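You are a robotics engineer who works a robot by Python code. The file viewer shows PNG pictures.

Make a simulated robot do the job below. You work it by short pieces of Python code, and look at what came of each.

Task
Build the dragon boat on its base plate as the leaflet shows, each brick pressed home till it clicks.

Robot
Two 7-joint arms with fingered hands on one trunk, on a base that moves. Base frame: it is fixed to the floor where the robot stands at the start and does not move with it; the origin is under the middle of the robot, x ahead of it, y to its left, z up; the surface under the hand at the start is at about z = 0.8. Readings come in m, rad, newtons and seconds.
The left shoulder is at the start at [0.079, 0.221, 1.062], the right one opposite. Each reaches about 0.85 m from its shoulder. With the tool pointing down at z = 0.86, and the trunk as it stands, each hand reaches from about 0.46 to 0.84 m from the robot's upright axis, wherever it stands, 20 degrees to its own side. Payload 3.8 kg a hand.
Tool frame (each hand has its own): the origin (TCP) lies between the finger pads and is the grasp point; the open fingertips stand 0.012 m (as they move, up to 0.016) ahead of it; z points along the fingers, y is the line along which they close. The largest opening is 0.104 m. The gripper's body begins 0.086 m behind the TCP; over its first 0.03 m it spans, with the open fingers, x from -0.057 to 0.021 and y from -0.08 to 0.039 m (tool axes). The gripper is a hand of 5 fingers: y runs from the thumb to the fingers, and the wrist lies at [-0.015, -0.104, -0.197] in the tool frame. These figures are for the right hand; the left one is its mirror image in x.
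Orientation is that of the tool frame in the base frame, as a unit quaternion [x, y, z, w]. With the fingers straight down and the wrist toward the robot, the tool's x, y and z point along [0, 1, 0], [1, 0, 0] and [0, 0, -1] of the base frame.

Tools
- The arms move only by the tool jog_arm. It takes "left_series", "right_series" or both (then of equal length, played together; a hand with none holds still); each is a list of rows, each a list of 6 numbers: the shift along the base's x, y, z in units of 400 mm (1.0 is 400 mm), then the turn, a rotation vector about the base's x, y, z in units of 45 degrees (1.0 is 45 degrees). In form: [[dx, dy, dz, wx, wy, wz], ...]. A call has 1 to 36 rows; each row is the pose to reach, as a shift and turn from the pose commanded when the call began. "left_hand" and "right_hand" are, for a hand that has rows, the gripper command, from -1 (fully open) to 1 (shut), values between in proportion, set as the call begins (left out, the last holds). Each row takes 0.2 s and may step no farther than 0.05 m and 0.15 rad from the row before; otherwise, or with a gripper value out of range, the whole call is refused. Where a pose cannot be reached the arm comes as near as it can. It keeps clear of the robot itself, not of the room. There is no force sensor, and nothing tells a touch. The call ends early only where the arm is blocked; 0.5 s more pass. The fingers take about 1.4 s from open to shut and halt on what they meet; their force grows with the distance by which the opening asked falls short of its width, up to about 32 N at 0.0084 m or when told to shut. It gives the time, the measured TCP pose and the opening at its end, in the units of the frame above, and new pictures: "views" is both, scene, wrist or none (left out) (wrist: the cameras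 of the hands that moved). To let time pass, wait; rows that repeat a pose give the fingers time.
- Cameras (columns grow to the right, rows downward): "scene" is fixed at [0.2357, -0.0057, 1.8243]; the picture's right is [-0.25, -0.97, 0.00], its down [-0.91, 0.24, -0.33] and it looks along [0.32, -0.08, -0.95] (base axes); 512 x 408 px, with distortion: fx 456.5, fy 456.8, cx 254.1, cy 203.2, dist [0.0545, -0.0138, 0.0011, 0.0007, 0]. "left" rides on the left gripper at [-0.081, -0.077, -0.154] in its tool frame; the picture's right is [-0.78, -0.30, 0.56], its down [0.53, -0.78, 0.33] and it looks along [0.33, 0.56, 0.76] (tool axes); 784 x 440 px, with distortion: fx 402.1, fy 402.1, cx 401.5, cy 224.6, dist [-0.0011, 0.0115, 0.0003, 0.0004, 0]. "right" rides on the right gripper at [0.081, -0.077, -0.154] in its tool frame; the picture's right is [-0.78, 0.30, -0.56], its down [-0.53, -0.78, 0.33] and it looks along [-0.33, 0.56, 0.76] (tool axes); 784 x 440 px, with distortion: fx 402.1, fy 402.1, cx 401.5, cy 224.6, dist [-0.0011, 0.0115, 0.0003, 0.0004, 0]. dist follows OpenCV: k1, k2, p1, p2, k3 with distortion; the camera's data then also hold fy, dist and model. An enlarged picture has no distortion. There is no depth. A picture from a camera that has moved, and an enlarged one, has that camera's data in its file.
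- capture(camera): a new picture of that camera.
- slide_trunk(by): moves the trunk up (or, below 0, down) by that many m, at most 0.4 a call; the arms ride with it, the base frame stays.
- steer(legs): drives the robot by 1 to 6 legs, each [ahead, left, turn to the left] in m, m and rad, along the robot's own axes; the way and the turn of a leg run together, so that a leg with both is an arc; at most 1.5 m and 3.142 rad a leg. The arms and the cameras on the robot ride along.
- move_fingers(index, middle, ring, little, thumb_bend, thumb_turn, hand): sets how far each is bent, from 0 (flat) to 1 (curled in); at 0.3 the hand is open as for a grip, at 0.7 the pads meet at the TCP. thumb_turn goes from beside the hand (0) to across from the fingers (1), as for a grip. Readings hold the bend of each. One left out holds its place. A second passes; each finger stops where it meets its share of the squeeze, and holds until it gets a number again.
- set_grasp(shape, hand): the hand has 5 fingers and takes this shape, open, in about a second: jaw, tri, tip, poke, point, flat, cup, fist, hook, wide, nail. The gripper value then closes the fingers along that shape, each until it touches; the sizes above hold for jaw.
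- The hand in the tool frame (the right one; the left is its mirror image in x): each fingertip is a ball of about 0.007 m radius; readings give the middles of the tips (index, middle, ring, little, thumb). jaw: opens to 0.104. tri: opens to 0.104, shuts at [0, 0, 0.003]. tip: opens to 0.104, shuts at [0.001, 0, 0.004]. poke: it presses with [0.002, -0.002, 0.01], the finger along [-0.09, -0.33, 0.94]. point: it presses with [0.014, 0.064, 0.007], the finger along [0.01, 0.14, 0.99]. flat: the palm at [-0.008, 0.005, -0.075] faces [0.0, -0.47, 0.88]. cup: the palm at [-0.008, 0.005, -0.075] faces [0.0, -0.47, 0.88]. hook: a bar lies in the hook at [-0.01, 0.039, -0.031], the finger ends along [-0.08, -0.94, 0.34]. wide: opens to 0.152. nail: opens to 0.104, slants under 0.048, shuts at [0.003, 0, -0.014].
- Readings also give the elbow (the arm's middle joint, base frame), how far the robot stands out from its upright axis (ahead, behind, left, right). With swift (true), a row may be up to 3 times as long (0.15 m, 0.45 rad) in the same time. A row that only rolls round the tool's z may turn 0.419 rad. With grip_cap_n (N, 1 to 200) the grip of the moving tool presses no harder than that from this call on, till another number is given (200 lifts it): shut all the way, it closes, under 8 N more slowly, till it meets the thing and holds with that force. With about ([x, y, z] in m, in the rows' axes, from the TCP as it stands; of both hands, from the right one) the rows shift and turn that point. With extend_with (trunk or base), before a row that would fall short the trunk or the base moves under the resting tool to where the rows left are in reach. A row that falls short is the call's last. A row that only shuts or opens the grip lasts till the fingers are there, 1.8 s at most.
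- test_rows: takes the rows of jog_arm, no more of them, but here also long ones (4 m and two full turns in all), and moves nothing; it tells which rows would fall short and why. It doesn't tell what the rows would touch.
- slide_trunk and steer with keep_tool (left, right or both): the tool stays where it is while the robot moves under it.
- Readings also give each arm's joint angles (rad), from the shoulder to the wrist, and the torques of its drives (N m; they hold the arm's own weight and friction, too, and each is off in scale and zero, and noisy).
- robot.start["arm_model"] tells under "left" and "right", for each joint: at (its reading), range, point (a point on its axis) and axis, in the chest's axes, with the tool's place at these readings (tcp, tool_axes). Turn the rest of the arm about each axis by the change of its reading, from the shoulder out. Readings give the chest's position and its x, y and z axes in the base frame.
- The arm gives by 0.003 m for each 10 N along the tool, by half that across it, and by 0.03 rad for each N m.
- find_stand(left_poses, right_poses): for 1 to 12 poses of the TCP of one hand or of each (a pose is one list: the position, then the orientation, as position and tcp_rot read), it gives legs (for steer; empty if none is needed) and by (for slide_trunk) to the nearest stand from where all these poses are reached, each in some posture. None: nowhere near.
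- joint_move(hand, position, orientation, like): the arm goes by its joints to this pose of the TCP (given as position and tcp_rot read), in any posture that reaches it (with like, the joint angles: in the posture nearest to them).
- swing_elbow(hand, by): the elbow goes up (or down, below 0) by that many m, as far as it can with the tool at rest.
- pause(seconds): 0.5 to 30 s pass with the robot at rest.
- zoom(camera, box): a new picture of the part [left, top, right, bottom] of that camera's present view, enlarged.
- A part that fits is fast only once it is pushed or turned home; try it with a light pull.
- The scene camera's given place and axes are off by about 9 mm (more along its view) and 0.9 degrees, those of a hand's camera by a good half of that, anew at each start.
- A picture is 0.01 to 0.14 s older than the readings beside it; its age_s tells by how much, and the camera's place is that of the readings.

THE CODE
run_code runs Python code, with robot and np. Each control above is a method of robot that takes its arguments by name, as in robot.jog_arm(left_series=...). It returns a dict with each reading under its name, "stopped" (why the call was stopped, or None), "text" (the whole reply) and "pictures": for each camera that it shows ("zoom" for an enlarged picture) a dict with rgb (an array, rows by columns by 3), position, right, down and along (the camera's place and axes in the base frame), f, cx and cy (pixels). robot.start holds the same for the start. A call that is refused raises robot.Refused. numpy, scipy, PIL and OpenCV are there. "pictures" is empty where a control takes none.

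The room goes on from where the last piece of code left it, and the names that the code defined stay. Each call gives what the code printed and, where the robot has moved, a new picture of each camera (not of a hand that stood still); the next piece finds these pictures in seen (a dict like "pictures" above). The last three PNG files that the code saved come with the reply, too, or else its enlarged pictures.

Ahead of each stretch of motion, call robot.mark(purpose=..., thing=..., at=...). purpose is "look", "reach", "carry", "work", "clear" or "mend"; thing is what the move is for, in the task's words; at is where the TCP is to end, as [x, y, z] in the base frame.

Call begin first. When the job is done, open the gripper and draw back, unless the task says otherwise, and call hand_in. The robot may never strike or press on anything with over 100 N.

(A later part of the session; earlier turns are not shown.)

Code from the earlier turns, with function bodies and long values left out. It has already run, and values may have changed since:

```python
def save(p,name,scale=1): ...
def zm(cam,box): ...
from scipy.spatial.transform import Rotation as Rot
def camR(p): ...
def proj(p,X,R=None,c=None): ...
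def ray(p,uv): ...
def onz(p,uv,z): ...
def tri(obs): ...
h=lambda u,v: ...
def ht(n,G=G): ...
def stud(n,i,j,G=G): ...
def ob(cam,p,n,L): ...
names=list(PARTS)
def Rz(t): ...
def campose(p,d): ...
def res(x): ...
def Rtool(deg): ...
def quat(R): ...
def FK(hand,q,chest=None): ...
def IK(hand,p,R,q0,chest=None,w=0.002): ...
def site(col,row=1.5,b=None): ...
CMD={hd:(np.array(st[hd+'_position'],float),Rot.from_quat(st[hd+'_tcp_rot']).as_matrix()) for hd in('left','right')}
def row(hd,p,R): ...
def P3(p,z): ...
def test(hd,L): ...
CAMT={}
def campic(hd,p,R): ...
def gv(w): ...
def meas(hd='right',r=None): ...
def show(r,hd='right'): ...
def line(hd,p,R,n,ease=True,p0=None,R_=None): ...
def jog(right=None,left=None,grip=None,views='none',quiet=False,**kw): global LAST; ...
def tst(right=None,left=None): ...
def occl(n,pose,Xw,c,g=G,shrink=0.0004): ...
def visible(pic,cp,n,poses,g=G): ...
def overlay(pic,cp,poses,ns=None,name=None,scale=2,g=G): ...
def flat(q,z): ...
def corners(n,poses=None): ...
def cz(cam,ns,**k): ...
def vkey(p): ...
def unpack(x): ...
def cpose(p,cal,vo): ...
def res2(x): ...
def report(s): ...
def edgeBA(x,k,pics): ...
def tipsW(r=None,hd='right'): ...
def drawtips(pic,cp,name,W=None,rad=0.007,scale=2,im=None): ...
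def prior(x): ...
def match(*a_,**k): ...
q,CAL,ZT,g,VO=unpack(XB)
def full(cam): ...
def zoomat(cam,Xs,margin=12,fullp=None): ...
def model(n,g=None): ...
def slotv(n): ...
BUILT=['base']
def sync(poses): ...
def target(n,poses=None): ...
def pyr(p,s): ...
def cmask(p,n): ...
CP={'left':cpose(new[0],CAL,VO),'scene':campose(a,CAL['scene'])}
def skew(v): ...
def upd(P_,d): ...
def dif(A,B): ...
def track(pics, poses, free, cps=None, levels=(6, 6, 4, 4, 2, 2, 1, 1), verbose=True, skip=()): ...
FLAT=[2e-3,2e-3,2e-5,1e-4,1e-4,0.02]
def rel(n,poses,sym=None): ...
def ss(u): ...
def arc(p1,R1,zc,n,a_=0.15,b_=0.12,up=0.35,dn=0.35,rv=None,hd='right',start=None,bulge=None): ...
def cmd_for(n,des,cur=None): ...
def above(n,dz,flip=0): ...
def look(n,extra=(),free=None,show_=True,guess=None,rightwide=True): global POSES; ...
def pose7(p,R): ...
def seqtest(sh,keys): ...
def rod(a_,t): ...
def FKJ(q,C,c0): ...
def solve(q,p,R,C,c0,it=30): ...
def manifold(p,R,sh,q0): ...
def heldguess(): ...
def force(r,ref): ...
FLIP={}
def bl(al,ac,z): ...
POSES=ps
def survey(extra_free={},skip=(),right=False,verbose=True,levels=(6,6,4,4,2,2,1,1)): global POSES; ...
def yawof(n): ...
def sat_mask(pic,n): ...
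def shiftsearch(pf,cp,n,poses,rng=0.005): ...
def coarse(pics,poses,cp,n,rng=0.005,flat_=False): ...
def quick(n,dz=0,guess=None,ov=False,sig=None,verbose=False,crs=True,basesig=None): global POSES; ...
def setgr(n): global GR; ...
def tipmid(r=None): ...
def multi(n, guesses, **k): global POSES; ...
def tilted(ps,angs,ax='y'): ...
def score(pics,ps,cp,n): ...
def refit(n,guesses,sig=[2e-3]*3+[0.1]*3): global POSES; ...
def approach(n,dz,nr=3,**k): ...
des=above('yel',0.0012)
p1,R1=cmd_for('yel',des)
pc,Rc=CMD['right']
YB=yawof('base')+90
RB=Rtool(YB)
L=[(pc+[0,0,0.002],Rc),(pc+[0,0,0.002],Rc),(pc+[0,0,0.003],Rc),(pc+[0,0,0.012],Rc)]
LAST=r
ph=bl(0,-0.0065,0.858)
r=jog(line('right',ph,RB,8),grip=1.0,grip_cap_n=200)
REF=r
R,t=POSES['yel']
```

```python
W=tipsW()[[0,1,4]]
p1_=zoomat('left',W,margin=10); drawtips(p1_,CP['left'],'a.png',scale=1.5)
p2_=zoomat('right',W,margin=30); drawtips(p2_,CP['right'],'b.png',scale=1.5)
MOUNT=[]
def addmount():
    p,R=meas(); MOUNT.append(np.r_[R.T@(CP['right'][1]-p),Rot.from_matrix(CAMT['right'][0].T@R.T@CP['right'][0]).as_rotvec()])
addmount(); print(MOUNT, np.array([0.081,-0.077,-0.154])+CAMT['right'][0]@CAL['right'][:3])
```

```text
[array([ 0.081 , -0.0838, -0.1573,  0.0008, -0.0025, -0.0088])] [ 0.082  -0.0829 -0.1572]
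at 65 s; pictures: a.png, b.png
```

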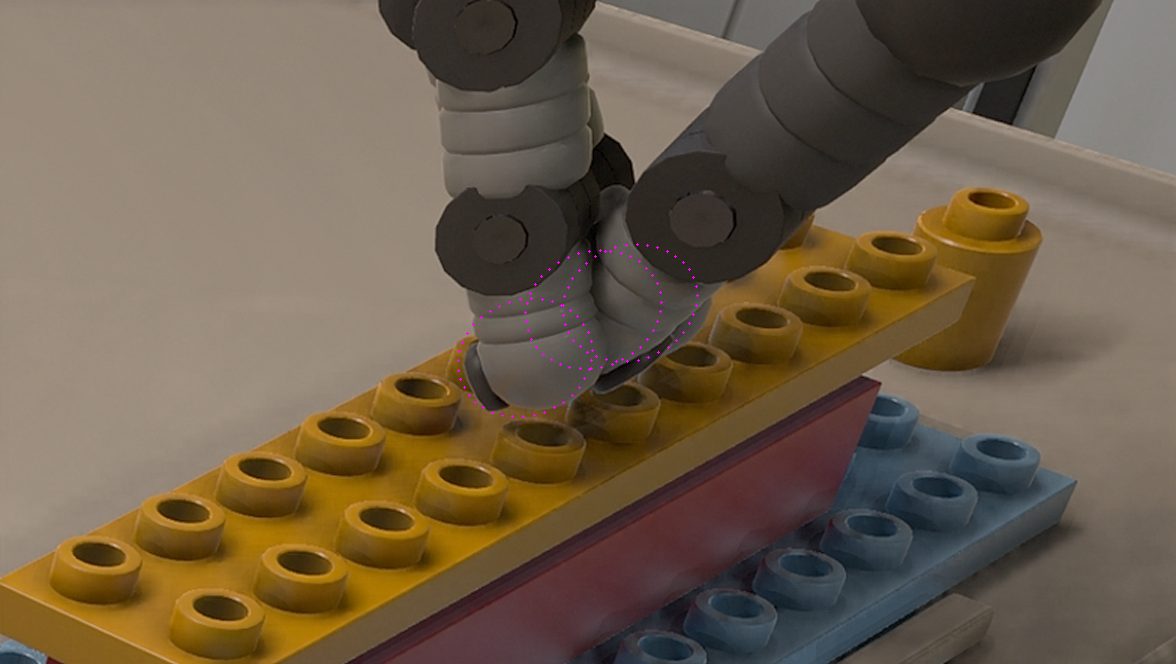

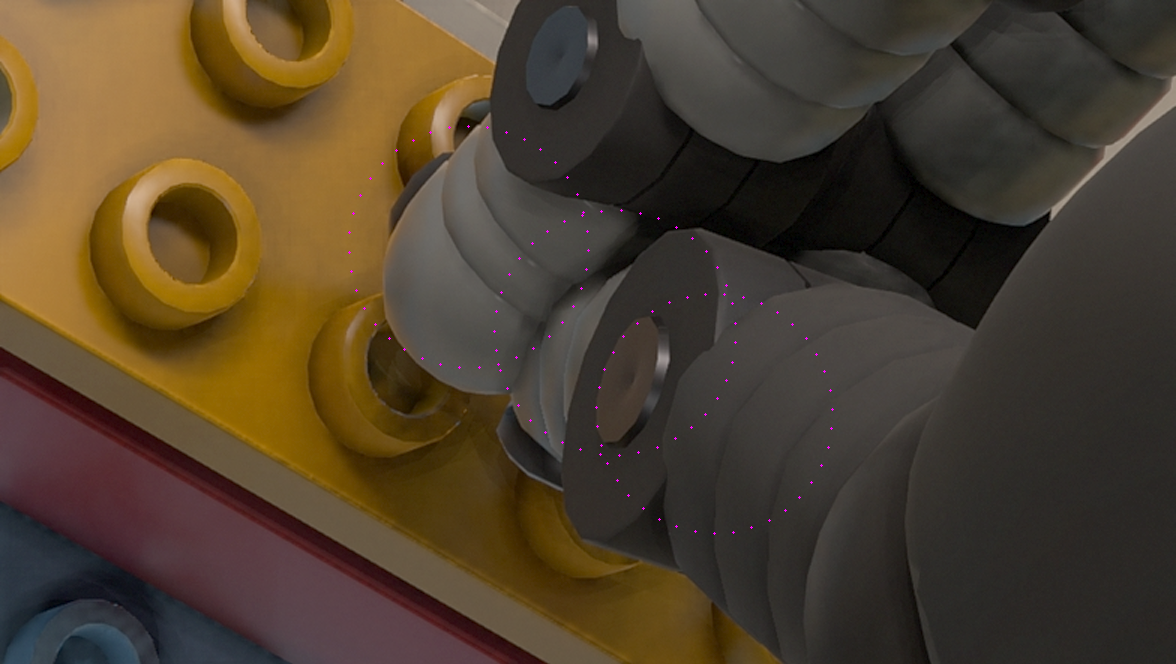

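```python
L=[(bl(0.001,-0.001,0.858),RB),(bl(0.001,-0.001,0.856),RB)]
L+=line('right',bl(0.001,0.001,0.8255),RB,7,ease=False,p0=L[-1][0],R_=RB)
r=jog(L); force(r,REF); quick('yel',0.0015,crs=True); print('score',score(LP[:2],POSES,CP,'yel')); R,t=POSES['yel']; print((tipsW()[[0,1,4]]-t)@R)
```

```text
t 67.7 stopped stopped in row 9 (right hand): the arm was blocked; the commanded pose is now the measured one pos [ 0.4275 -0.2005  0.8493] err mm [ 3.1  1.7 23.8] rot err deg [ 0.16 -0.44  0.14] gap 0.0
   q [1.56, 0.819, -1.389, 2.32, 0.791, -1.833, 1.74] tau [7.78, 2.51, 5.67, -0.83, -0.94, -0.15, -0.04] chest [0.0097, -0.0831, 1.0731]
   tips [[0.0087, 0.0013, 0.0029], [-0.0091, 0.0021, 0.0029], [-0.0259, -0.0069, -0.0602], [-0.0362, -0.0066, -0.0664], [0.0008, -0.0006, 0.002]] bend [0.71, 0.71, 0.98, 0.99, 0.71, 1.0]
t: 67.7
left_position: [0.4912, 0.1837, 0.9282]
left_tcp_rot: [0.867, 0.362, -0.229, 0.254]
left_finger_gap: 0.1038
left_shape: jaw
left_bend: [0.3, 0.3, 0.3, 0.3, 0.3, 0.97]
left_fingertips: [[-0.0058, 0.0579, 0.0026], [0.0106, 0.0586, 0.0042], [0.0277, 0.0605, -0.0006], [0.0436, 0.057, -0.019], [0.0003, -0.0594, 0.0019]]
left_joint angles: [0.803, 1.087, -0.29, 1.574, 2.124, -1.323, -0.379]
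left_joint torques: [11.35, 7.13, 6.51, 2.4, 0.99, 0.5, 0.22]
left_elbow: [0.1472, 0.3899, 0.9571]
right_position: [0.4275, -0.2005, 0.8493]
right_tcp_rot: [0.83, 0.558, 0.004, 0.001]
right_finger_gap: 0.0
right_shape: tri
right_bend: [0.71, 0.71, 0.98, 0.99, 0.71, 1.0]
right_fingertips: [[0.0087, 0.0013, 0.0029], [-0.0091, 0.0021, 0.0029], [-0.0259, -0.0069, -0.0602], [-0.0362, -0.0066, -0.0664], [0.0008, -0.0006, 0.002]]
right_joint angles: [1.56, 0.819, -1.389, 2.32, 0.791, -1.833, 1.74]
right_joint torques: [7.78, 2.51, 5.67, -0.83, -0.94, -0.15, -0.04]
right_elbow: [0.2614, -0.5004, 1.0164]
right joints allow a turn about the tool's z of: [1.222, -4.538]
trunk travel left (down, up): [-0.152, 0.305]
robot x, y, heading: [-0.031, -0.0863, 0.003]
stands out: [0.605, 0.35, 0.544, 0.47]
chest position: [0.0097, -0.0831, 1.0731]
chest axes: [[0.9705, 0.0001, -0.2413], [-0.0002, 1.0, -0.0004], [0.2413, 0.0005, 0.9705]]
stopped in row 9 (right hand): the arm was blocked; the commanded pose is now the measured one
force by hand N [ 3.  -1.4 -6. ]
base [ 0.4197 -0.1994  0.8053] -111.84 | yel [ 0.424  -0.1982  0.8321] [-112.35    0.12   -0.47]
yel vs slot (along,across,up) mm [-2.69  3.56  1.2 ] roll,pitch,yaw deg [-0.47  0.14 -0.51]
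score (585, 954)
[[-0.008   0.0053  0.0144]
 [ 0.0098  0.0062  0.0143]
 [-0.0001  0.0034  0.0152]]
at 68 s; pictures: scene, right, a.png
```

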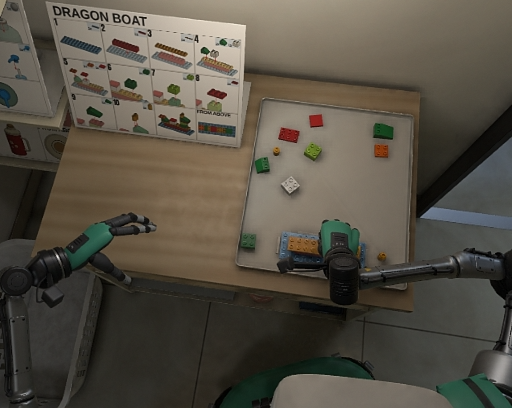

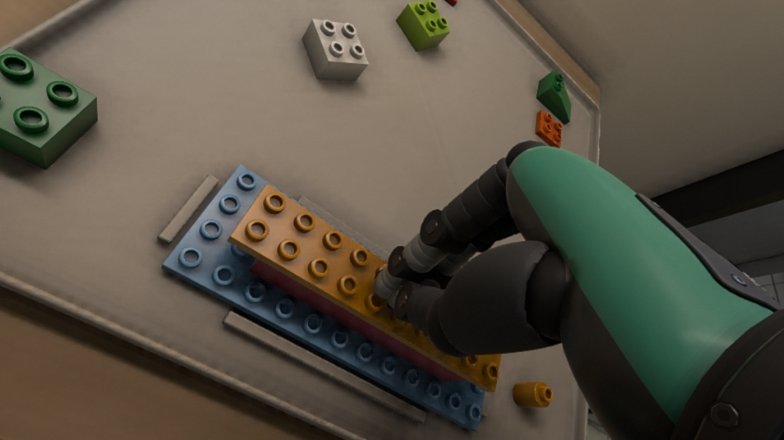

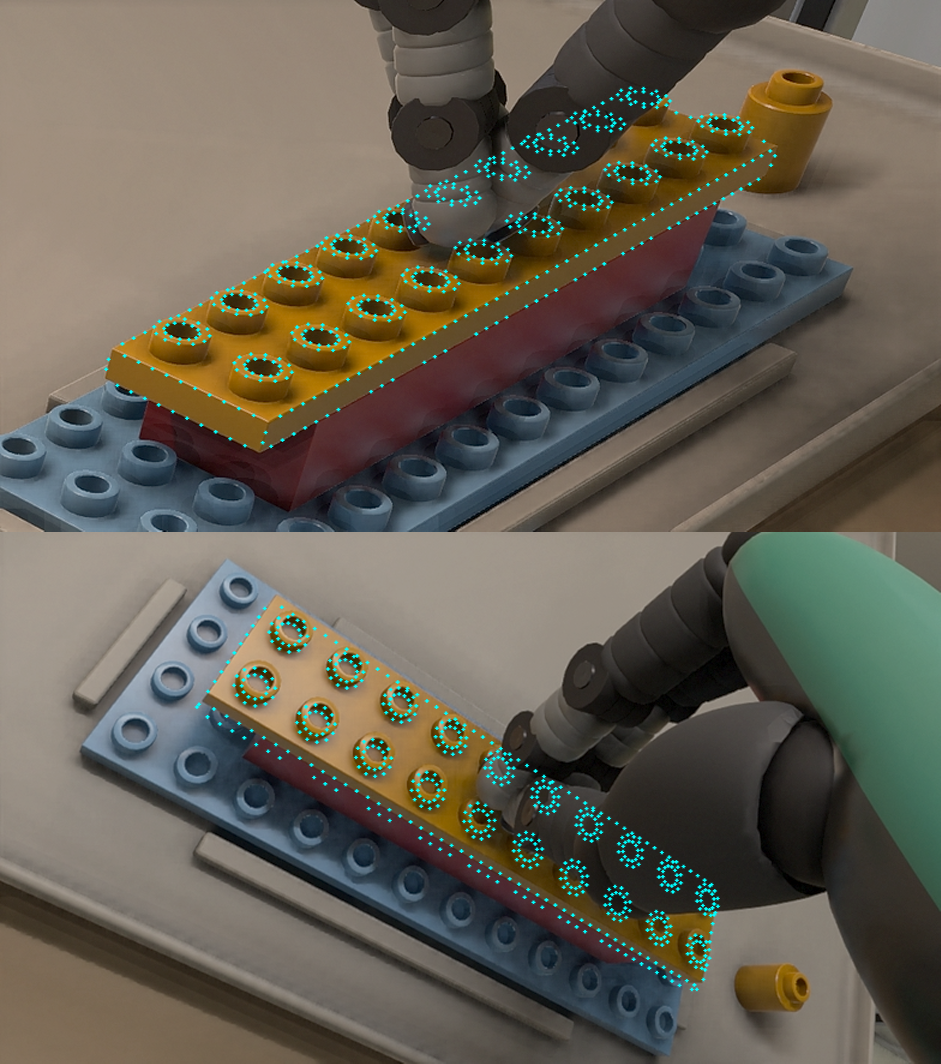

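```python
CMD['right']=meas()
def resurvey(extra={},skip=(),right=False,rng=0.006):
    global POSES
    sp=[]
    for bx in([272,212,397,292],[245,108,345,205],[320,112,420,205],[215,215,300,283]):
        p=zm('scene',bx); p['cam']='scene'; sp.append(p)
    sh={}
    for n in names:
        if (n in BUILT and n!='base') or n in extra or n in skip: continue
        ps=coarse(sp,POSES,CP,n,rng=rng,flat_=True); sh[n]=ps[1]-POSES[n][1]; POSES[n]=ps
    print({n:(v[:2]*1e3).round(1).tolist() for n,v in sh.items()})
    sync(POSES); CP['left']=campose(full('left'),CAL['left'])
    return sh
POSES['base']=flat([0.4239+0.003,-0.2009-0.001,np.radians(-112.24)],ZT); sync(POSES); POSES['yel']=above('yel',0.001)
resurvey(extra=['yel']); POSES['yel']=above('yel',0.001)
pics,cp=survey({'yel':[1.5e-3]*3+[0.04]*3},right=True,verbose=False); rel('yel',POSES); print(POSES['base'][1],yawof('base'))
CP['right']=cp['right']
overlay(pics[4],cp['left'],POSES,name='a.png',scale=1.5); R,t=POSES['yel']; print((tipsW()[[0,1,4]]-t)@R)
```

```text
{'base': [1.4, 0.8], 'slope2': [3.7, -0.4], 'white': [3.5, -0.4], 'orange': [3.4, -1.2], 'tile': [3.8, -0.8], 'green': [4.3, -0.3], 'lime': [3.2, -1.0], 'red3': [3.7, -1.0], 'slope3': [3.5, -1.2], 'rA': [4.2, -1.1], 'rB': [3.2, -0.6]}
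yel vs slot (along,across,up) mm [ 0.04 -0.05 -0.05] roll,pitch,yaw deg [-0.27 -0.   -0.05]
[ 0.428  -0.2008  0.8053] -112.47142654593974
[[-0.0088  0.0007  0.0156]
 [ 0.009   0.0016  0.0155]
 [-0.0009 -0.0012  0.0164]]
at 68 s; pictures: a.png
```

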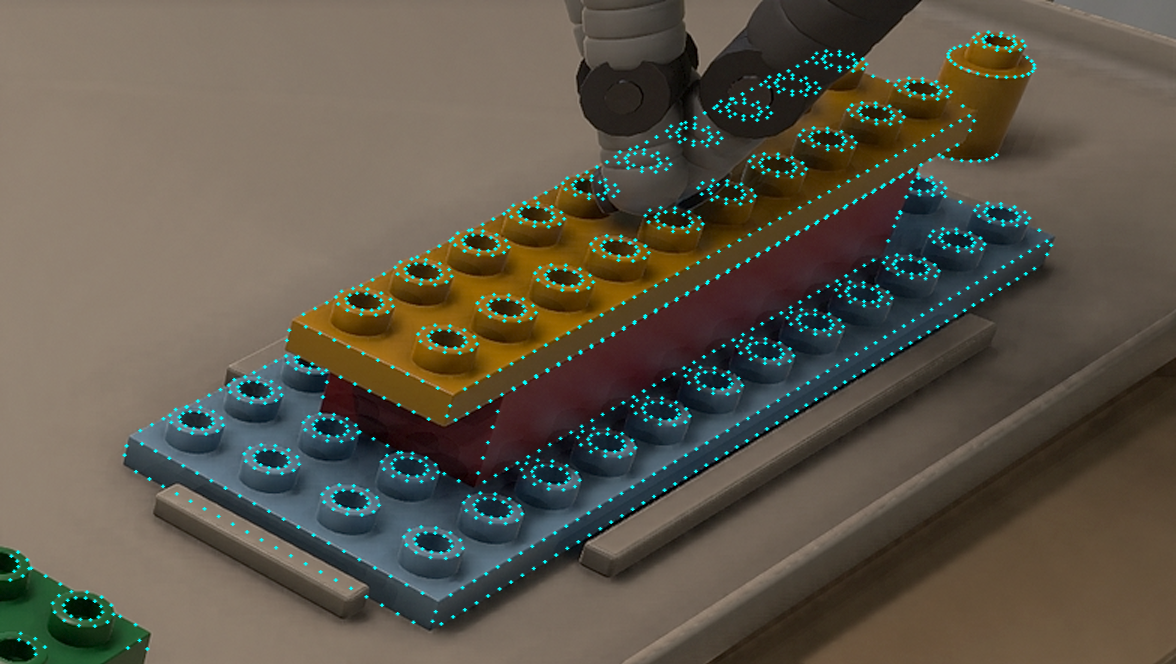

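```python
BUILT.append('yel'); sync(POSES); YB=yawof('base')+90; RB=Rtool(YB)
p=zm('scene',[200,95,285,163]); save(p,'a.png',1.5); PL1=p
p=zm('left',[300,90,460,180]); save(p,'b.png',1.2); PL2=p
print(POSES['slope2'][1],yawof('slope2'))
def grasp_pose(n,dyaw,off=(0,0),z=0.014):
    R,t=POSES[n]; return P3(t+R@[off[0],off[1],0],ZT+z),Rtool(yawof(n)+dyaw)
pg,Rg=grasp_pose('slope2',-90,(-0.0035,0))
L=arc(pg+[0,0,0.03],Rg,0.885,11,a_=0.2,b_=0.05)+[(pg,Rg)]
D=target('slope2')[0]@POSES['slope2'][0].T; pt=target('slope2')[1]+D@(pg-POSES['slope2'][1])+[0,0,0.008]; Rt=D@Rg
rvz=np.radians((yawof('base')-yawof('slope2'))%360); print(np.degrees(rvz))
L2=arc(pt,Rt,0.885,22,a_=0.08,b_=0.08,up=0.2,dn=0.25,rv=np.array([0,0,rvz]),start=(pg,Rg))
tst(L+L2+[(pt-[0,0,0.02],Rt)])
```

```text
[ 0.6654 -0.1199  0.8053] 86.49367077528474
161.03490267877552
every row is in reach
at 68 s; pictures: scene, a.png, b.png
```

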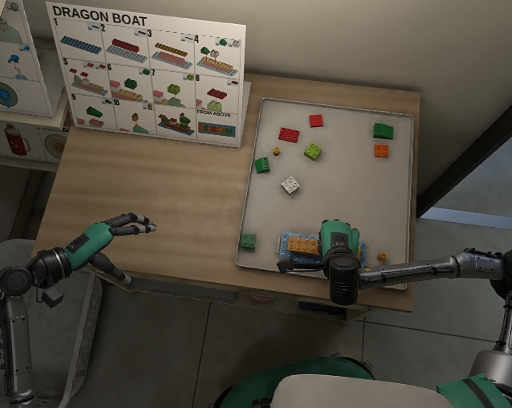

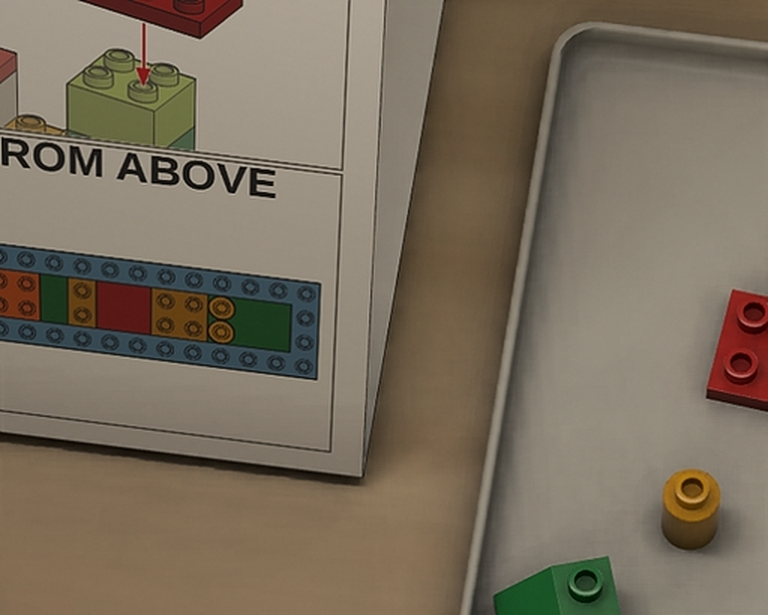

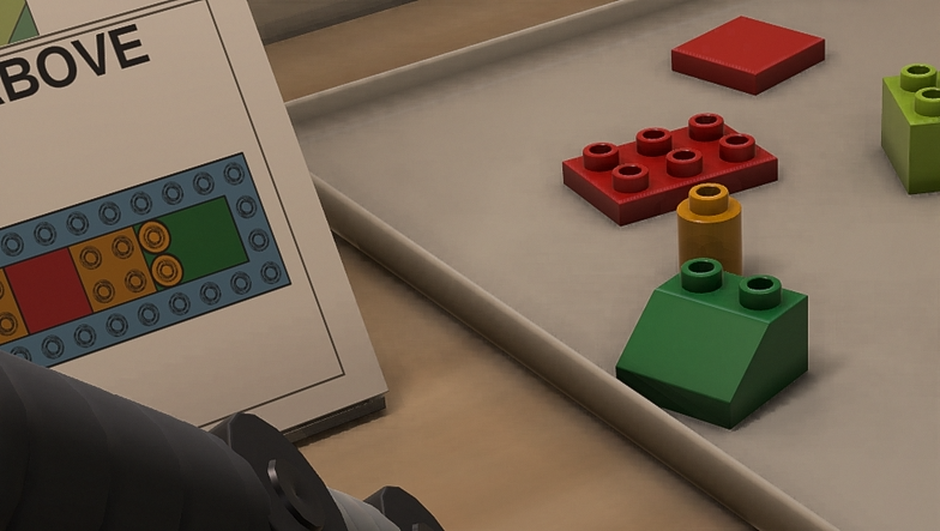

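```python
def liftoff(thing,dz=0.016,nr=2):
    pc,Rc=CMD['right']; pm,_=meas(); p=P3(pc,pm[2]+dz)
    robot.mark(purpose='clear',thing=thing,at=list(map(float,p)))
    return jog(line('right',p,Rc,nr),quiet=True)
def reach(pg,Rg,thing,zc,n,w=0.046,pre=0.0,**k):
    robot.mark(purpose='reach',thing=thing,at=list(map(float,pg)))
    k.setdefault('a_',0.05); k.setdefault('b_',0.22); k.setdefault('up',0.25); k.setdefault('dn',0.42)
    L=arc(pg+[0,0,pre],Rg,zc,n,**k)
    if not tst(L): raise RuntimeError('reach')
    return jog(L,grip=gv(w))
def tipcheck(n):
    quick(n,guess=POSES[n],crs=False,sig=FLAT); addmount(); R,t=POSES[n]
    M=np.mean(MOUNT,0); Rt_=CP['right'][0]@(CAMT['right'][0]@Rot.from_rotvec(M[3:]).as_matrix()).T; pt_=CP['right'][1]-Rt_@M[:3]
    print('tcp by camera',pt_,'minus cmd',((pt_-CMD['right'][0])*1e3).round(1)); print('tips in part frame mm\n',(((np.array(LAST['right_fingertips'])[[0,1,4]]@Rt_.T+pt_)-t)@R*1e3).round(1))
    return pt_
liftoff('yellow 2x10 plate')
REF=reach(pg,Rg,'green 2x2 slope',0.885,14,pre=0.016)
tipcheck('slope2')
```

```text
every row is in reach
t 72.3 stopped None pos [ 0.6641 -0.1243  0.8315] err mm [-1.1 -0.9 -3.8] rot err deg [-0.18 -0.48  0.02] gap 0.0443
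   q [1.634, 0.325, -1.398, 1.239, 0.82, -1.258, 1.031] tau [14.9, 0.2, 7.91, 1.11, -1.04, 0.28, -0.06] chest [0.0092, -0.0839, 1.0732]
   tips [[0.0091, 0.0297, 0.0034], [-0.0092, 0.03, 0.0043], [-0.0248, -0.007, -0.0559], [-0.0371, -0.0079, -0.0619], [-0.0005, -0.031, 0.0028]] bend [0.52, 0.52, 0.95, 0.96, 0.54, 1.0]
base [ 0.4281 -0.2008  0.8053] -112.5 | slope2 [ 0.6654 -0.1199  0.8053] [86.42 -0.    0.  ]
slope2 vs slot (along,across,up) mm [-101.5   188.34  -31.97] roll,pitch,yaw deg [  -0.      0.   -161.09]
tcp by camera [ 0.6645 -0.1236  0.8321] minus cmd [-0.7 -0.2 -3.2]
tips in part frame mm
 [[  5.4 -29.   23.6]
 [-12.9 -29.4  22.8]
 [ -4.3  31.7  23.7]]
at 72 s; pictures: scene, right, a.png
```

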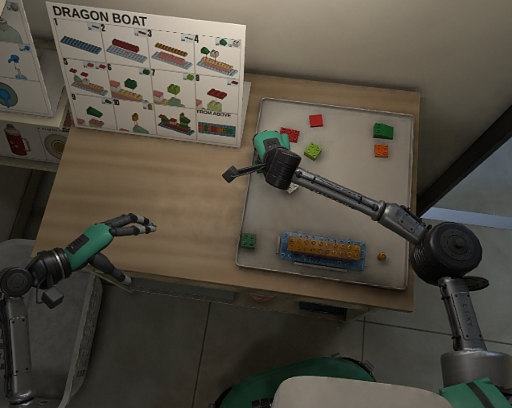

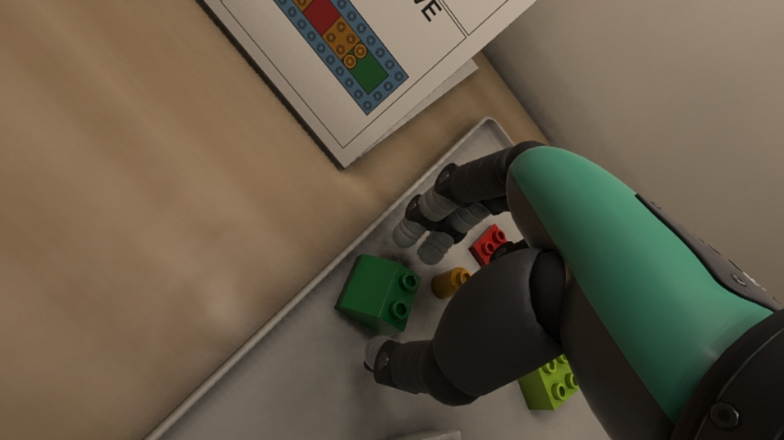

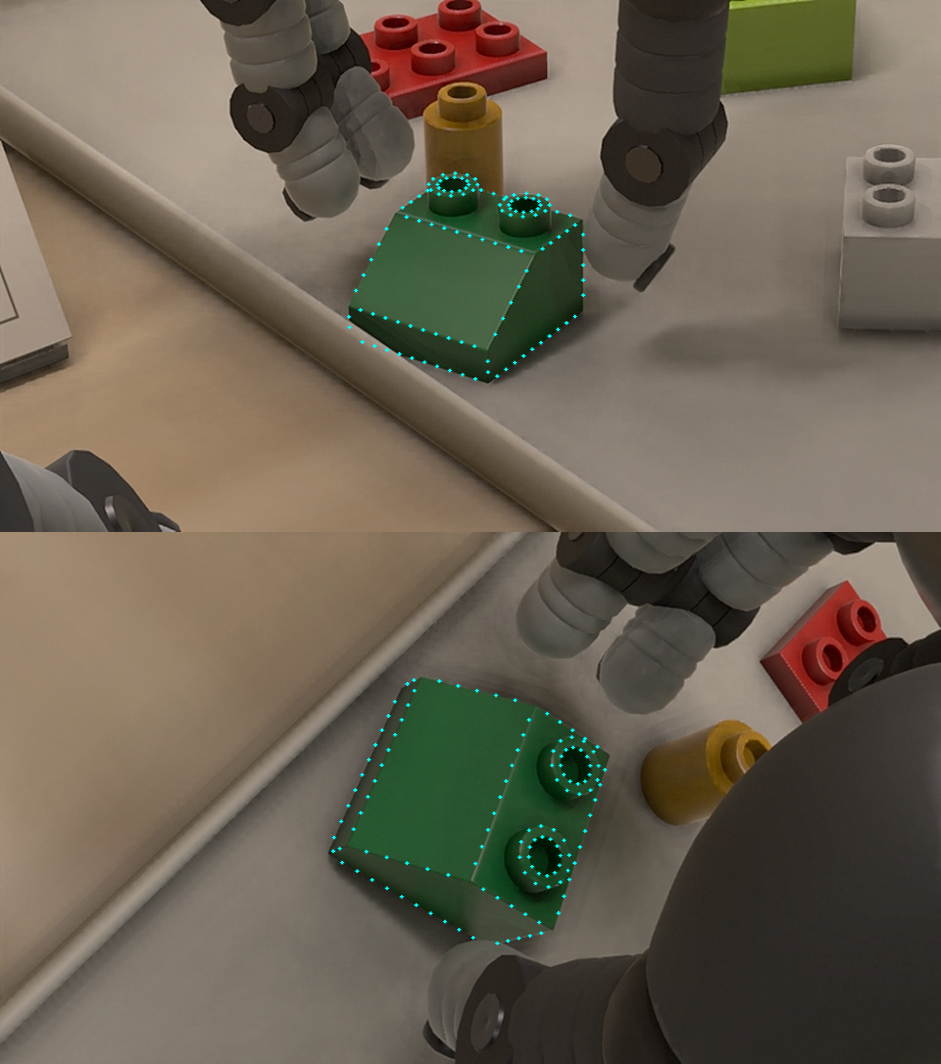

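```python
def tcpcam():
    M=np.mean(MOUNT,0); Rt_=CP['right'][0]@(CAMT['right'][0]@Rot.from_rotvec(M[3:]).as_matrix()).T; return CP['right'][1]-Rt_@M[:3],Rt_
def rebase():
    p,R=tcpcam(); pm,Rm=meas(); CMD['right']=(0.7*p+0.3*pm,Rot.from_rotvec(0.5*Rot.from_matrix(Rm@R.T).as_rotvec()).as_matrix()@R)
def grasp(n,pg,Rg,nr=3,cap=200):
    r=jog(line('right',pg,Rg,nr),quiet=True); r=jog([(pg,Rg)],grip=1.0,grip_cap_n=cap)
    quick(n,guess=POSES[n]); print('score',score(LP[:2],POSES,CP,n)); setgr(n); R,t=POSES[n]; print(((tipsW()[[0,1,4]]-t)@R*1e3).round(1)); return r
rebase(); pg,Rg=grasp_pose('slope2',-90,(-0.003,0),z=0.014)
grasp('slope2',pg,Rg)
```

```text
t 74.7 stopped None pos [ 0.6654 -0.1232  0.8188] err mm [ 0.1 -0.3 -0.5] rot err deg [-0.08 -0.08  0.02] gap 0.0231
   q [1.614, 0.314, -1.401, 1.22, 0.813, -1.241, 1.031] tau [14.59, -0.09, 7.77, 0.97, -0.91, 0.33, -0.1] chest [0.0091, -0.0839, 1.0732]
   tips [[0.0101, 0.0192, 0.0038], [-0.008, 0.0199, 0.0027], [-0.0242, -0.007, -0.0601], [-0.037, -0.007, -0.0649], [-0.0002, -0.0199, 0.0031]] bend [0.6, 0.6, 0.98, 0.99, 0.59, 1.0]
base [ 0.428  -0.2008  0.8053] -112.49 | slope2 [ 0.6639 -0.1193  0.806 ] [87.64  0.65  0.57]
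slope2 vs slot (along,across,up) mm [-101.57  186.79  -31.29] roll,pitch,yaw deg [   1.04   -0.64 -159.87]
score (163, 198)
[[  5.7 -21.    9.3]
 [-12.4 -21.3  10.2]
 [ -3.8  18.3   9.5]]
at 75 s; pictures: scene, right, a.png
```

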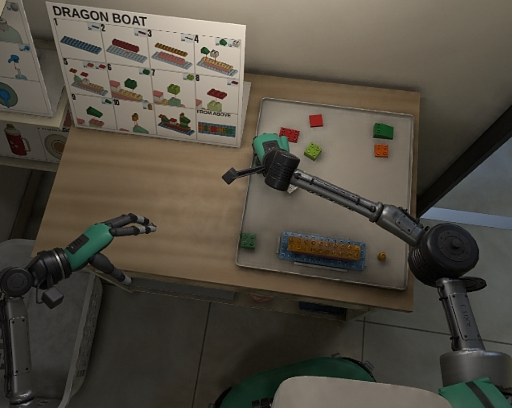

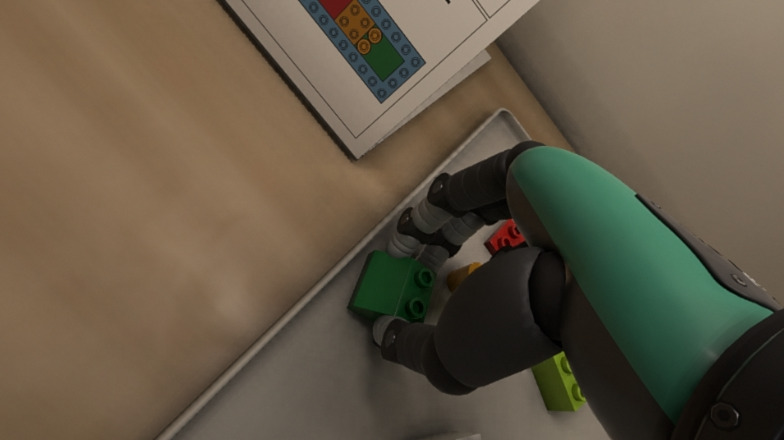

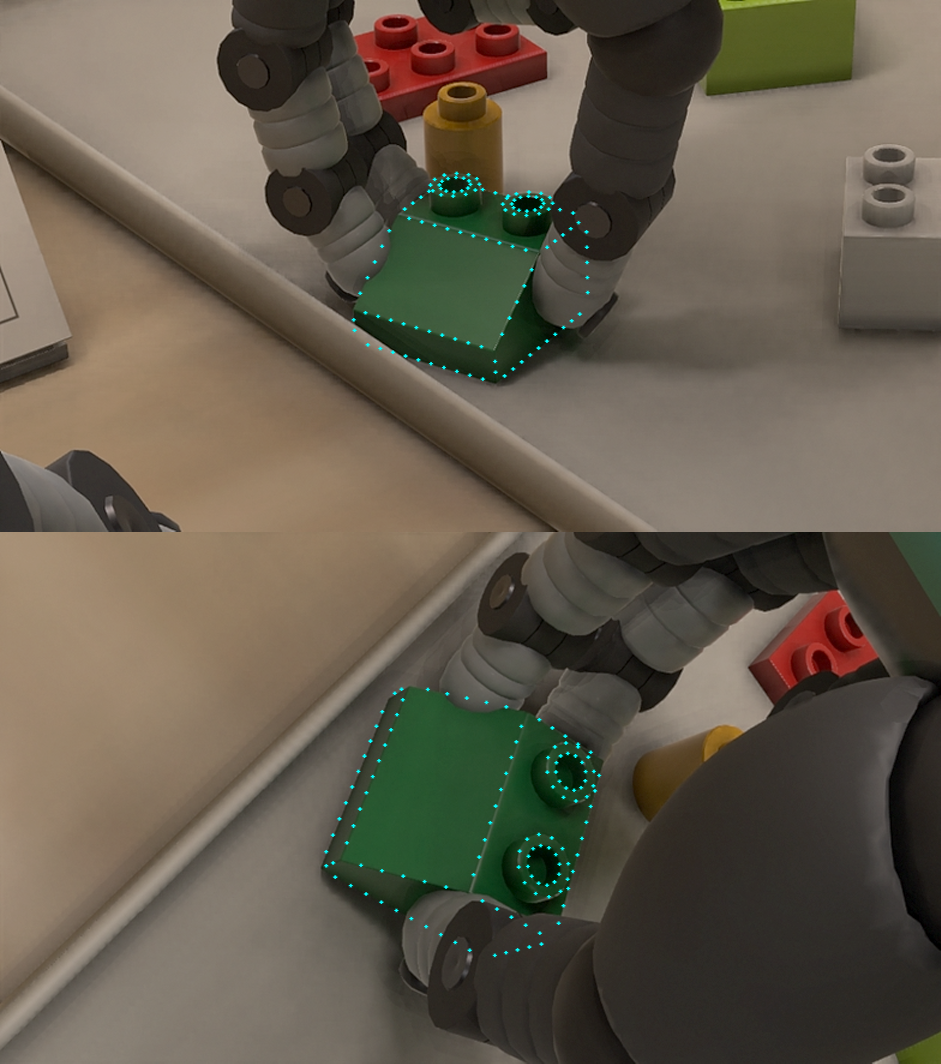

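```python
def carry(n,thing,zc,nr,dz=0.0085,**k):
    des=above(n,dz,FLIP.get(n,0)); p1,R1=cmd_for(n,des)
    k.setdefault('a_',0.1); k.setdefault('b_',0.1); k.setdefault('up',0.25); k.setdefault('dn',0.3)
    L=arc(p1,R1,zc,nr,**k)
    if not tst(L+[(p1-[0,0,0.02],R1)]): raise RuntimeError('reach')
    robot.mark(purpose='carry',thing=thing,at=list(map(float,p1)))
    r=jog(L); quick(n,guess=des,sig=[2e-3]*3+[0.06]*3); print('score',score(LP[:2],POSES,CP,n)); addmount(); return r
carry('slope2','green 2x2 slope',0.885,29,a_=0.06,b_=0.05,up=0.16,dn=0.2)
```

```text
every row is in reach
t 81.0 stopped None pos [ 0.4524 -0.1364  0.8612] err mm [-0.3  1.3  2.1] rot err deg [-0.28  0.02 -0.27] gap 0.0235
   q [1.642, 0.407, -1.335, 1.306, 2.025, -1.85, -1.716] tau [13.11, -0.63, 7.71, 0.5, 0.88, -0.08, -0.13] chest [0.0089, -0.084, 1.0736]
   tips [[0.0082, 0.0198, 0.0042], [-0.008, 0.0199, 0.0027], [-0.0252, -0.004, -0.0658], [-0.037, -0.0055, -0.0701], [-0.0002, -0.0199, 0.0031]] bend [0.6, 0.6, 1.0, 1.0, 0.59, 1.0]
base [ 0.4278 -0.2006  0.8053] -112.48 | slope2 [ 0.4499 -0.1394  0.8465] [-113.68    1.62   -0.07]
slope2 vs slot (along,across,up) mm [-1.   -3.01  9.23] roll,pitch,yaw deg [-0.05  1.62 -1.2 ]
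score (134, 199)
at 81 s; pictures: scene, right, a.png
```

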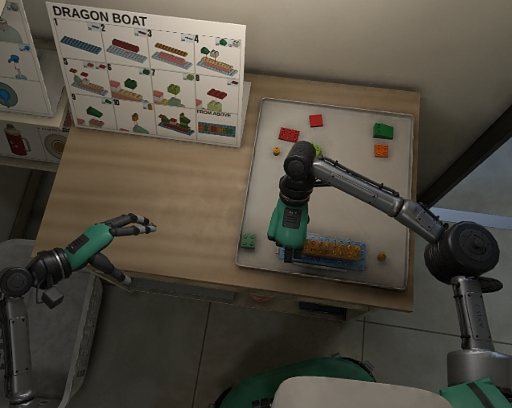

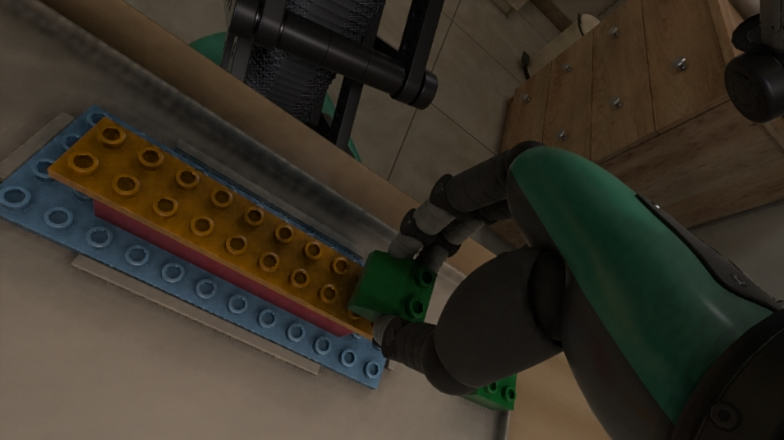

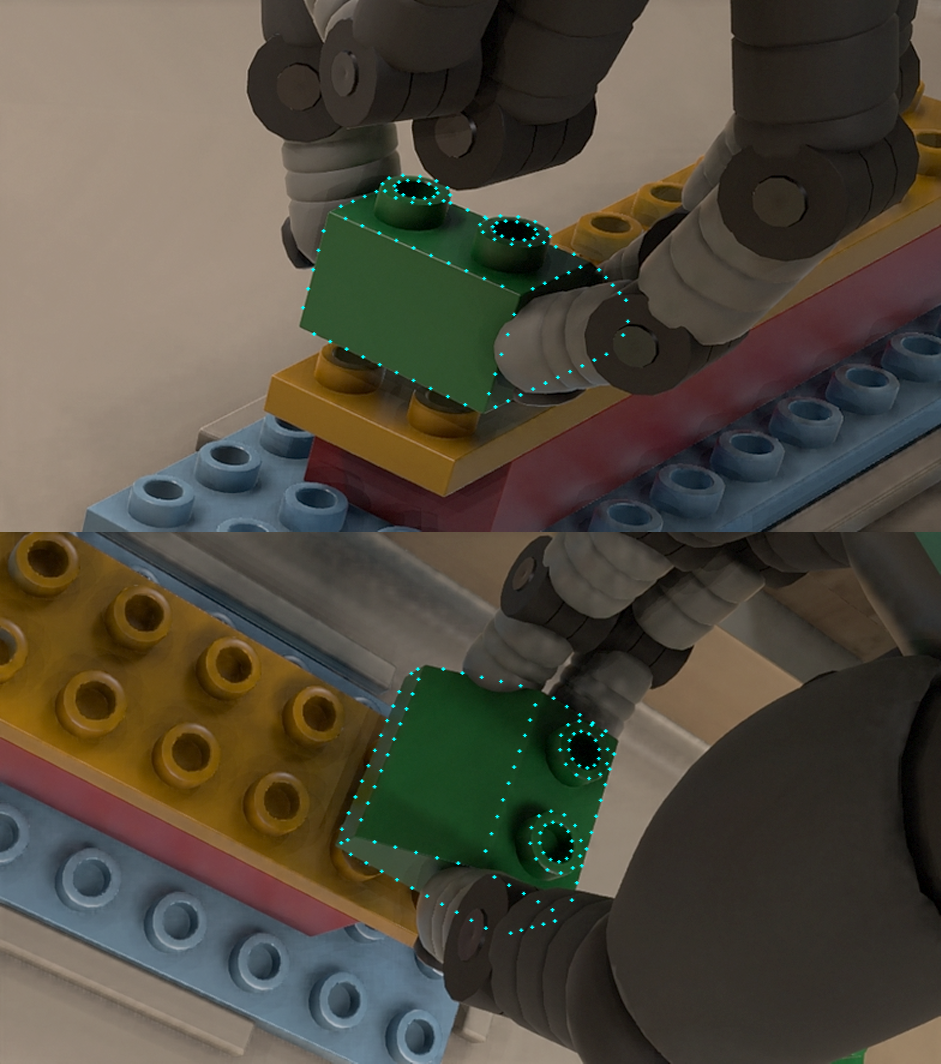

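```python
REF=approach('slope2',0.0056)
```

```text
t 81.8 stopped None pos [ 0.4554 -0.1381  0.8548] err mm [ 0.3  1.3 -0.6] rot err deg [-0.15 -0.09 -0.16] gap 0.0235
   q [1.644, 0.38, -1.347, 1.265, 2.009, -1.876, -1.738] tau [13.8, -0.52, 7.61, 0.66, 0.88, -0.12, -0.08] chest [0.009, -0.0839, 1.0736]
   tips [[0.0082, 0.0198, 0.0042], [-0.008, 0.0199, 0.0027], [-0.0252, -0.004, -0.0658], [-0.037, -0.0055, -0.0701], [-0.0002, -0.0199, 0.0031]] bend [0.6, 0.6, 1.0, 1.0, 0.59, 1.0]
base [ 0.4278 -0.2005  0.8053] -112.48 | slope2 [ 0.4528 -0.1411  0.8419] [-112.61    0.07   -0.  ]
slope2 vs slot (along,across,up) mm [-0.5   0.34  4.57] roll,pitch,yaw deg [-0.    0.07 -0.13]
score (121, 194)
at 82 s; pictures: scene, right, a.png
```

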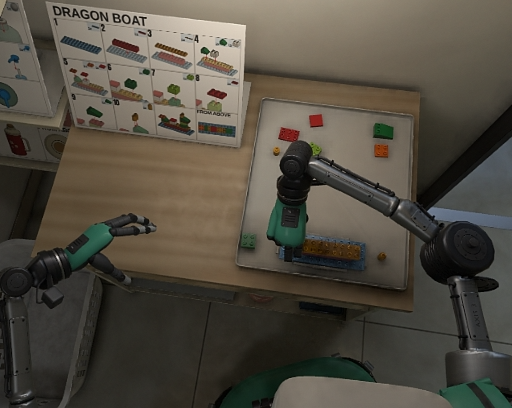

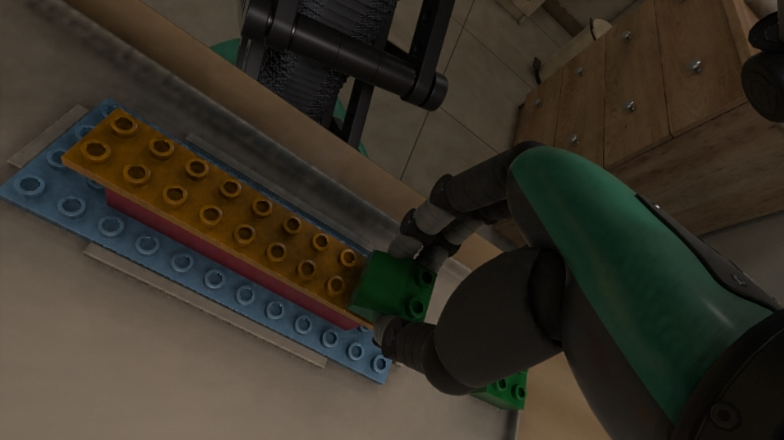

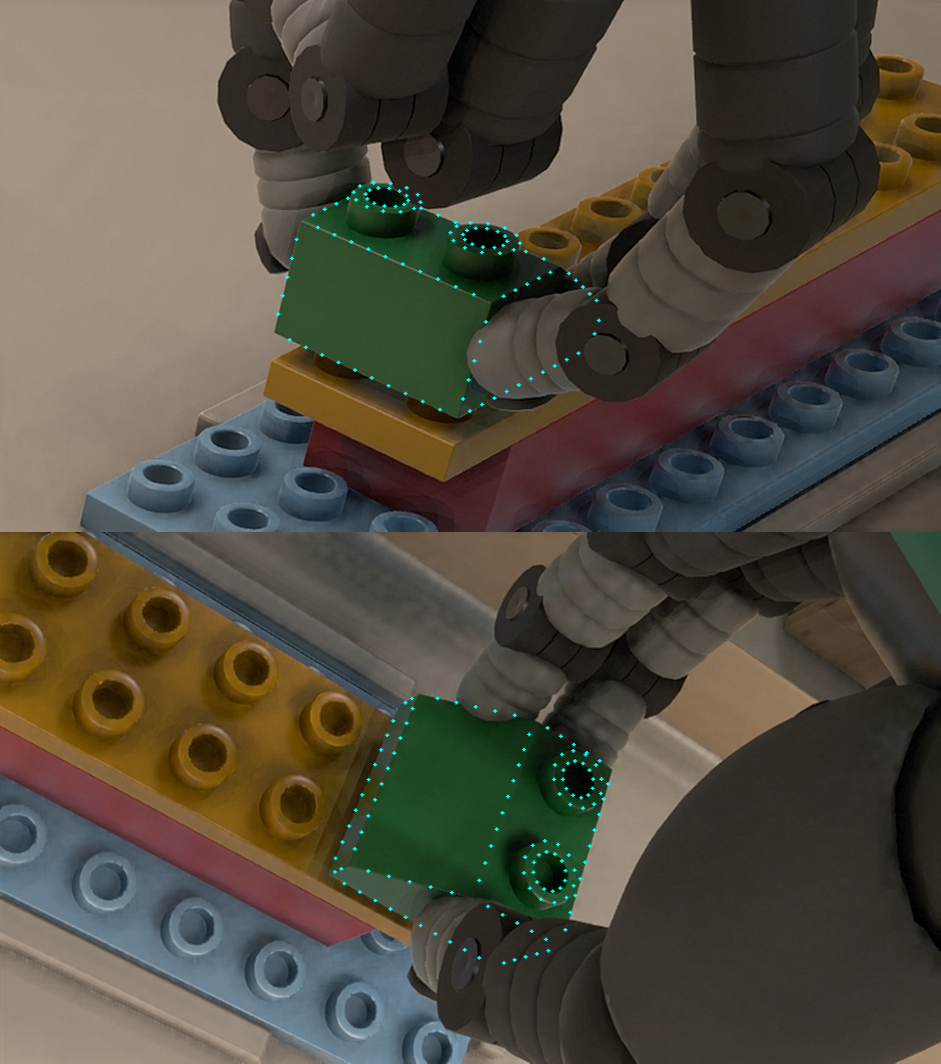

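```python
def press(n,thing,depth,nr=5,lat=(0,0,0),guess=0.001):
    d0=(POSES[n][1]-target(n)[1])[2]
    pa,Ra=cmd_for(n,above(n,d0-0.0006,FLIP.get(n,0))); p1,R1=cmd_for(n,above(n,-depth,FLIP.get(n,0))); p1=p1+np.array(lat)
    robot.mark(purpose='work',thing='press '+thing+' home',at=list(map(float,p1+[0,0,depth])))
    r=jog([(pa,Ra)]+line('right',p1,R1,nr,ease=False,p0=pa,R_=Ra)); force(r,REF)
    if r['stopped']: CMD['right']=meas()
    quick(n,guess); print('score',score(LP[:2],POSES,CP,n)); return r
press('slope2','green 2x2 slope',0.008)
```

```text
t 83.2 stopped None pos [ 0.454  -0.1384  0.8501] err mm [-0.6  1.3  7.3] rot err deg [ 0.01 -0.05 -0.29] gap 0.0236
   q [1.634, 0.382, -1.347, 1.267, 2.0, -1.871, -1.745] tau [8.83, -0.78, 3.88, 0.01, -0.6, 0.48, -0.23] chest [0.0077, -0.0841, 1.0749]
   tips [[0.0081, 0.0202, 0.0042], [-0.011, 0.0198, 0.0025], [-0.0252, -0.004, -0.0658], [-0.037, -0.0055, -0.0701], [-0.0008, -0.0199, 0.0018]] bend [0.6, 0.61, 1.0, 1.0, 0.59, 1.0]
force by hand N [  1.2   0.2 -13. ]
base [ 0.4278 -0.2008  0.8053] -112.46 | slope2 [ 0.4523 -0.1414  0.8374] [-112.85   -0.31   -0.06]
slope2 vs slot (along,across,up) mm [-0.18 -0.06  0.14] roll,pitch,yaw deg [-0.06 -0.3  -0.39]
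score (114, 186)
at 83 s; pictures: scene, right, a.png
```

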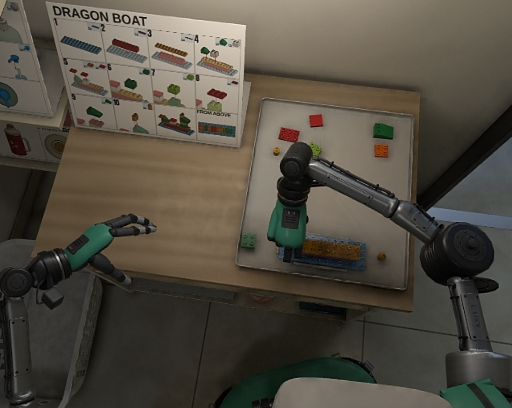

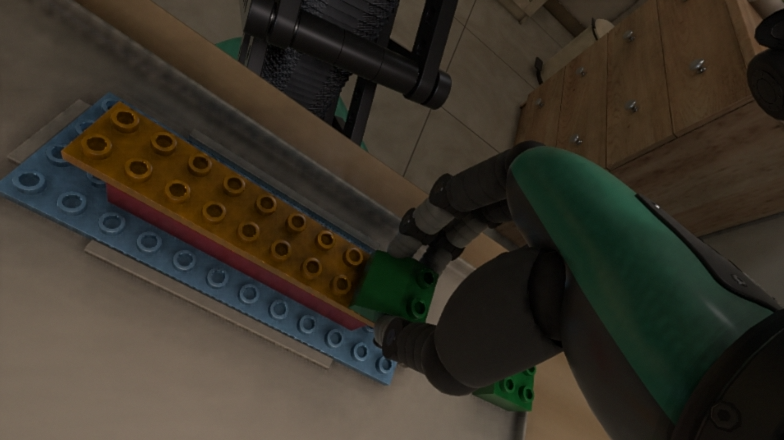

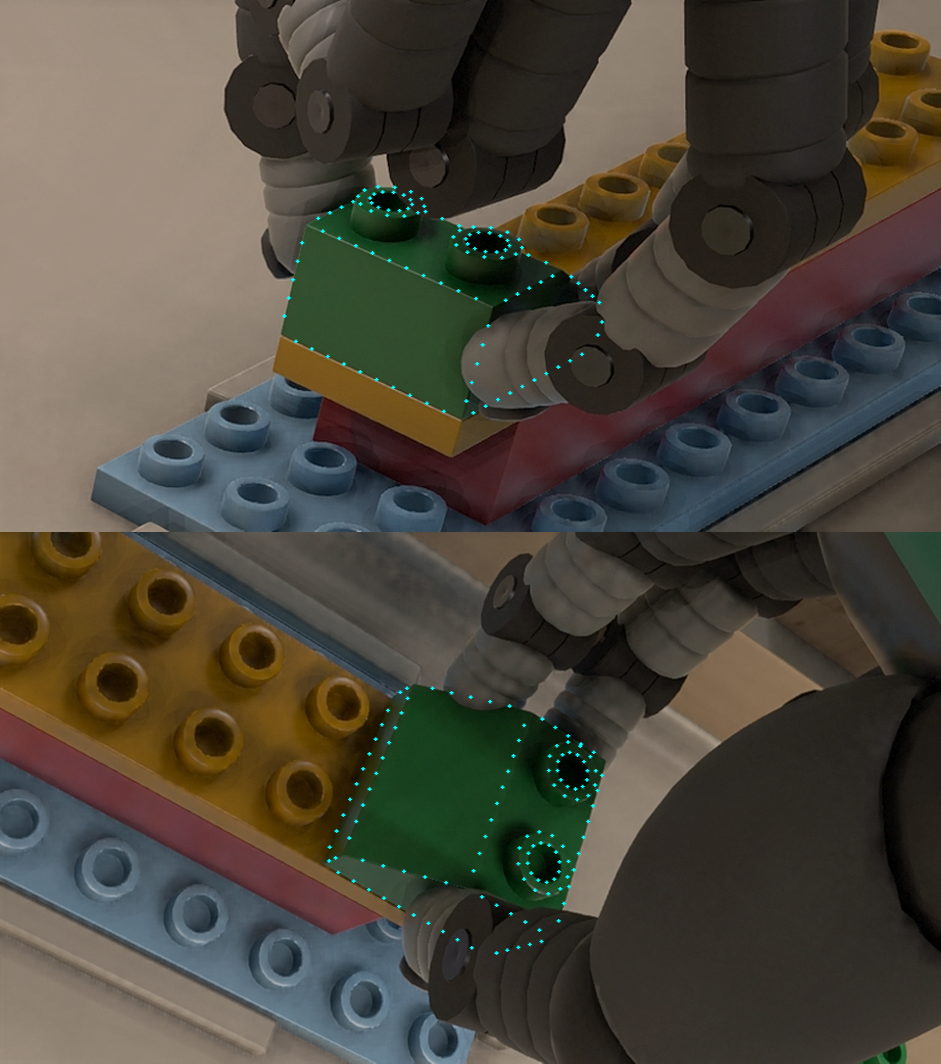

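```python
def release_rows(rise=0.028):
    pc,Rc=CMD['right']; pm,_=meas(); z0=pm[2]
    return [(P3(pc,(pc[2]+z0)/2+0.001),Rc),(P3(pc,z0+0.001),Rc),(P3(pc,z0+0.003),Rc),(P3(pc,z0+0.012),Rc),(P3(pc,z0+rise),Rc)]
def release(thing,w=0.046,rise=0.028):
    L=release_rows(rise); robot.mark(purpose='clear',thing=thing,at=list(map(float,L[-1][0]))); return jog(L,grip=gv(w),quiet=True)
BUILT.append('slope2'); sync(POSES)
release('green 2x2 slope',rise=0.032)
pg,Rg=grasp_pose('white',180,z=0.015)
REF=reach(pg,Rg,'white 2x2 brick',0.892,23,pre=0.016,a_=0.0,b_=0.1,up=0.15,dn=0.25)
tipcheck('white')
```

```text
every row is in reach
t 89.7 stopped None pos [ 0.5959 -0.1718  0.8374] err mm [-0.3 -0.5  1.1] rot err deg [0.32 0.07 0.08] gap 0.0468
   q [1.789, 0.71, -1.63, 1.634, 1.194, -0.941, 0.621] tau [12.65, -0.19, 9.02, -0.38, -0.62, 0.51, -0.06] chest [0.008, -0.0829, 1.0763]
   tips [[0.0095, 0.0297, 0.0046], [-0.0083, 0.0304, 0.0045], [-0.0246, -0.0071, -0.0556], [-0.0353, -0.0083, -0.0626], [-0.0006, -0.0313, 0.0027]] bend [0.52, 0.52, 0.95, 0.96, 0.51, 1.0]
base [ 0.4278 -0.2009  0.8053] -112.5 | white [ 0.5961 -0.1712  0.8053] [-155.23    0.      0.  ]
white vs slot (along,across,up) mm [-75.8  144.15 -31.99] roll,pitch,yaw deg [  0.     0.   -42.73]
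tcp by camera [ 0.5954 -0.1711  0.8375] minus cmd [-0.8  0.2  1.2]
tips in part frame mm
 [[-29.1 -10.   27.7]
 [-29.8   7.8  27.7]
 [ 31.9   0.2  29.5]]
at 90 s; pictures: scene, right, a.png
```

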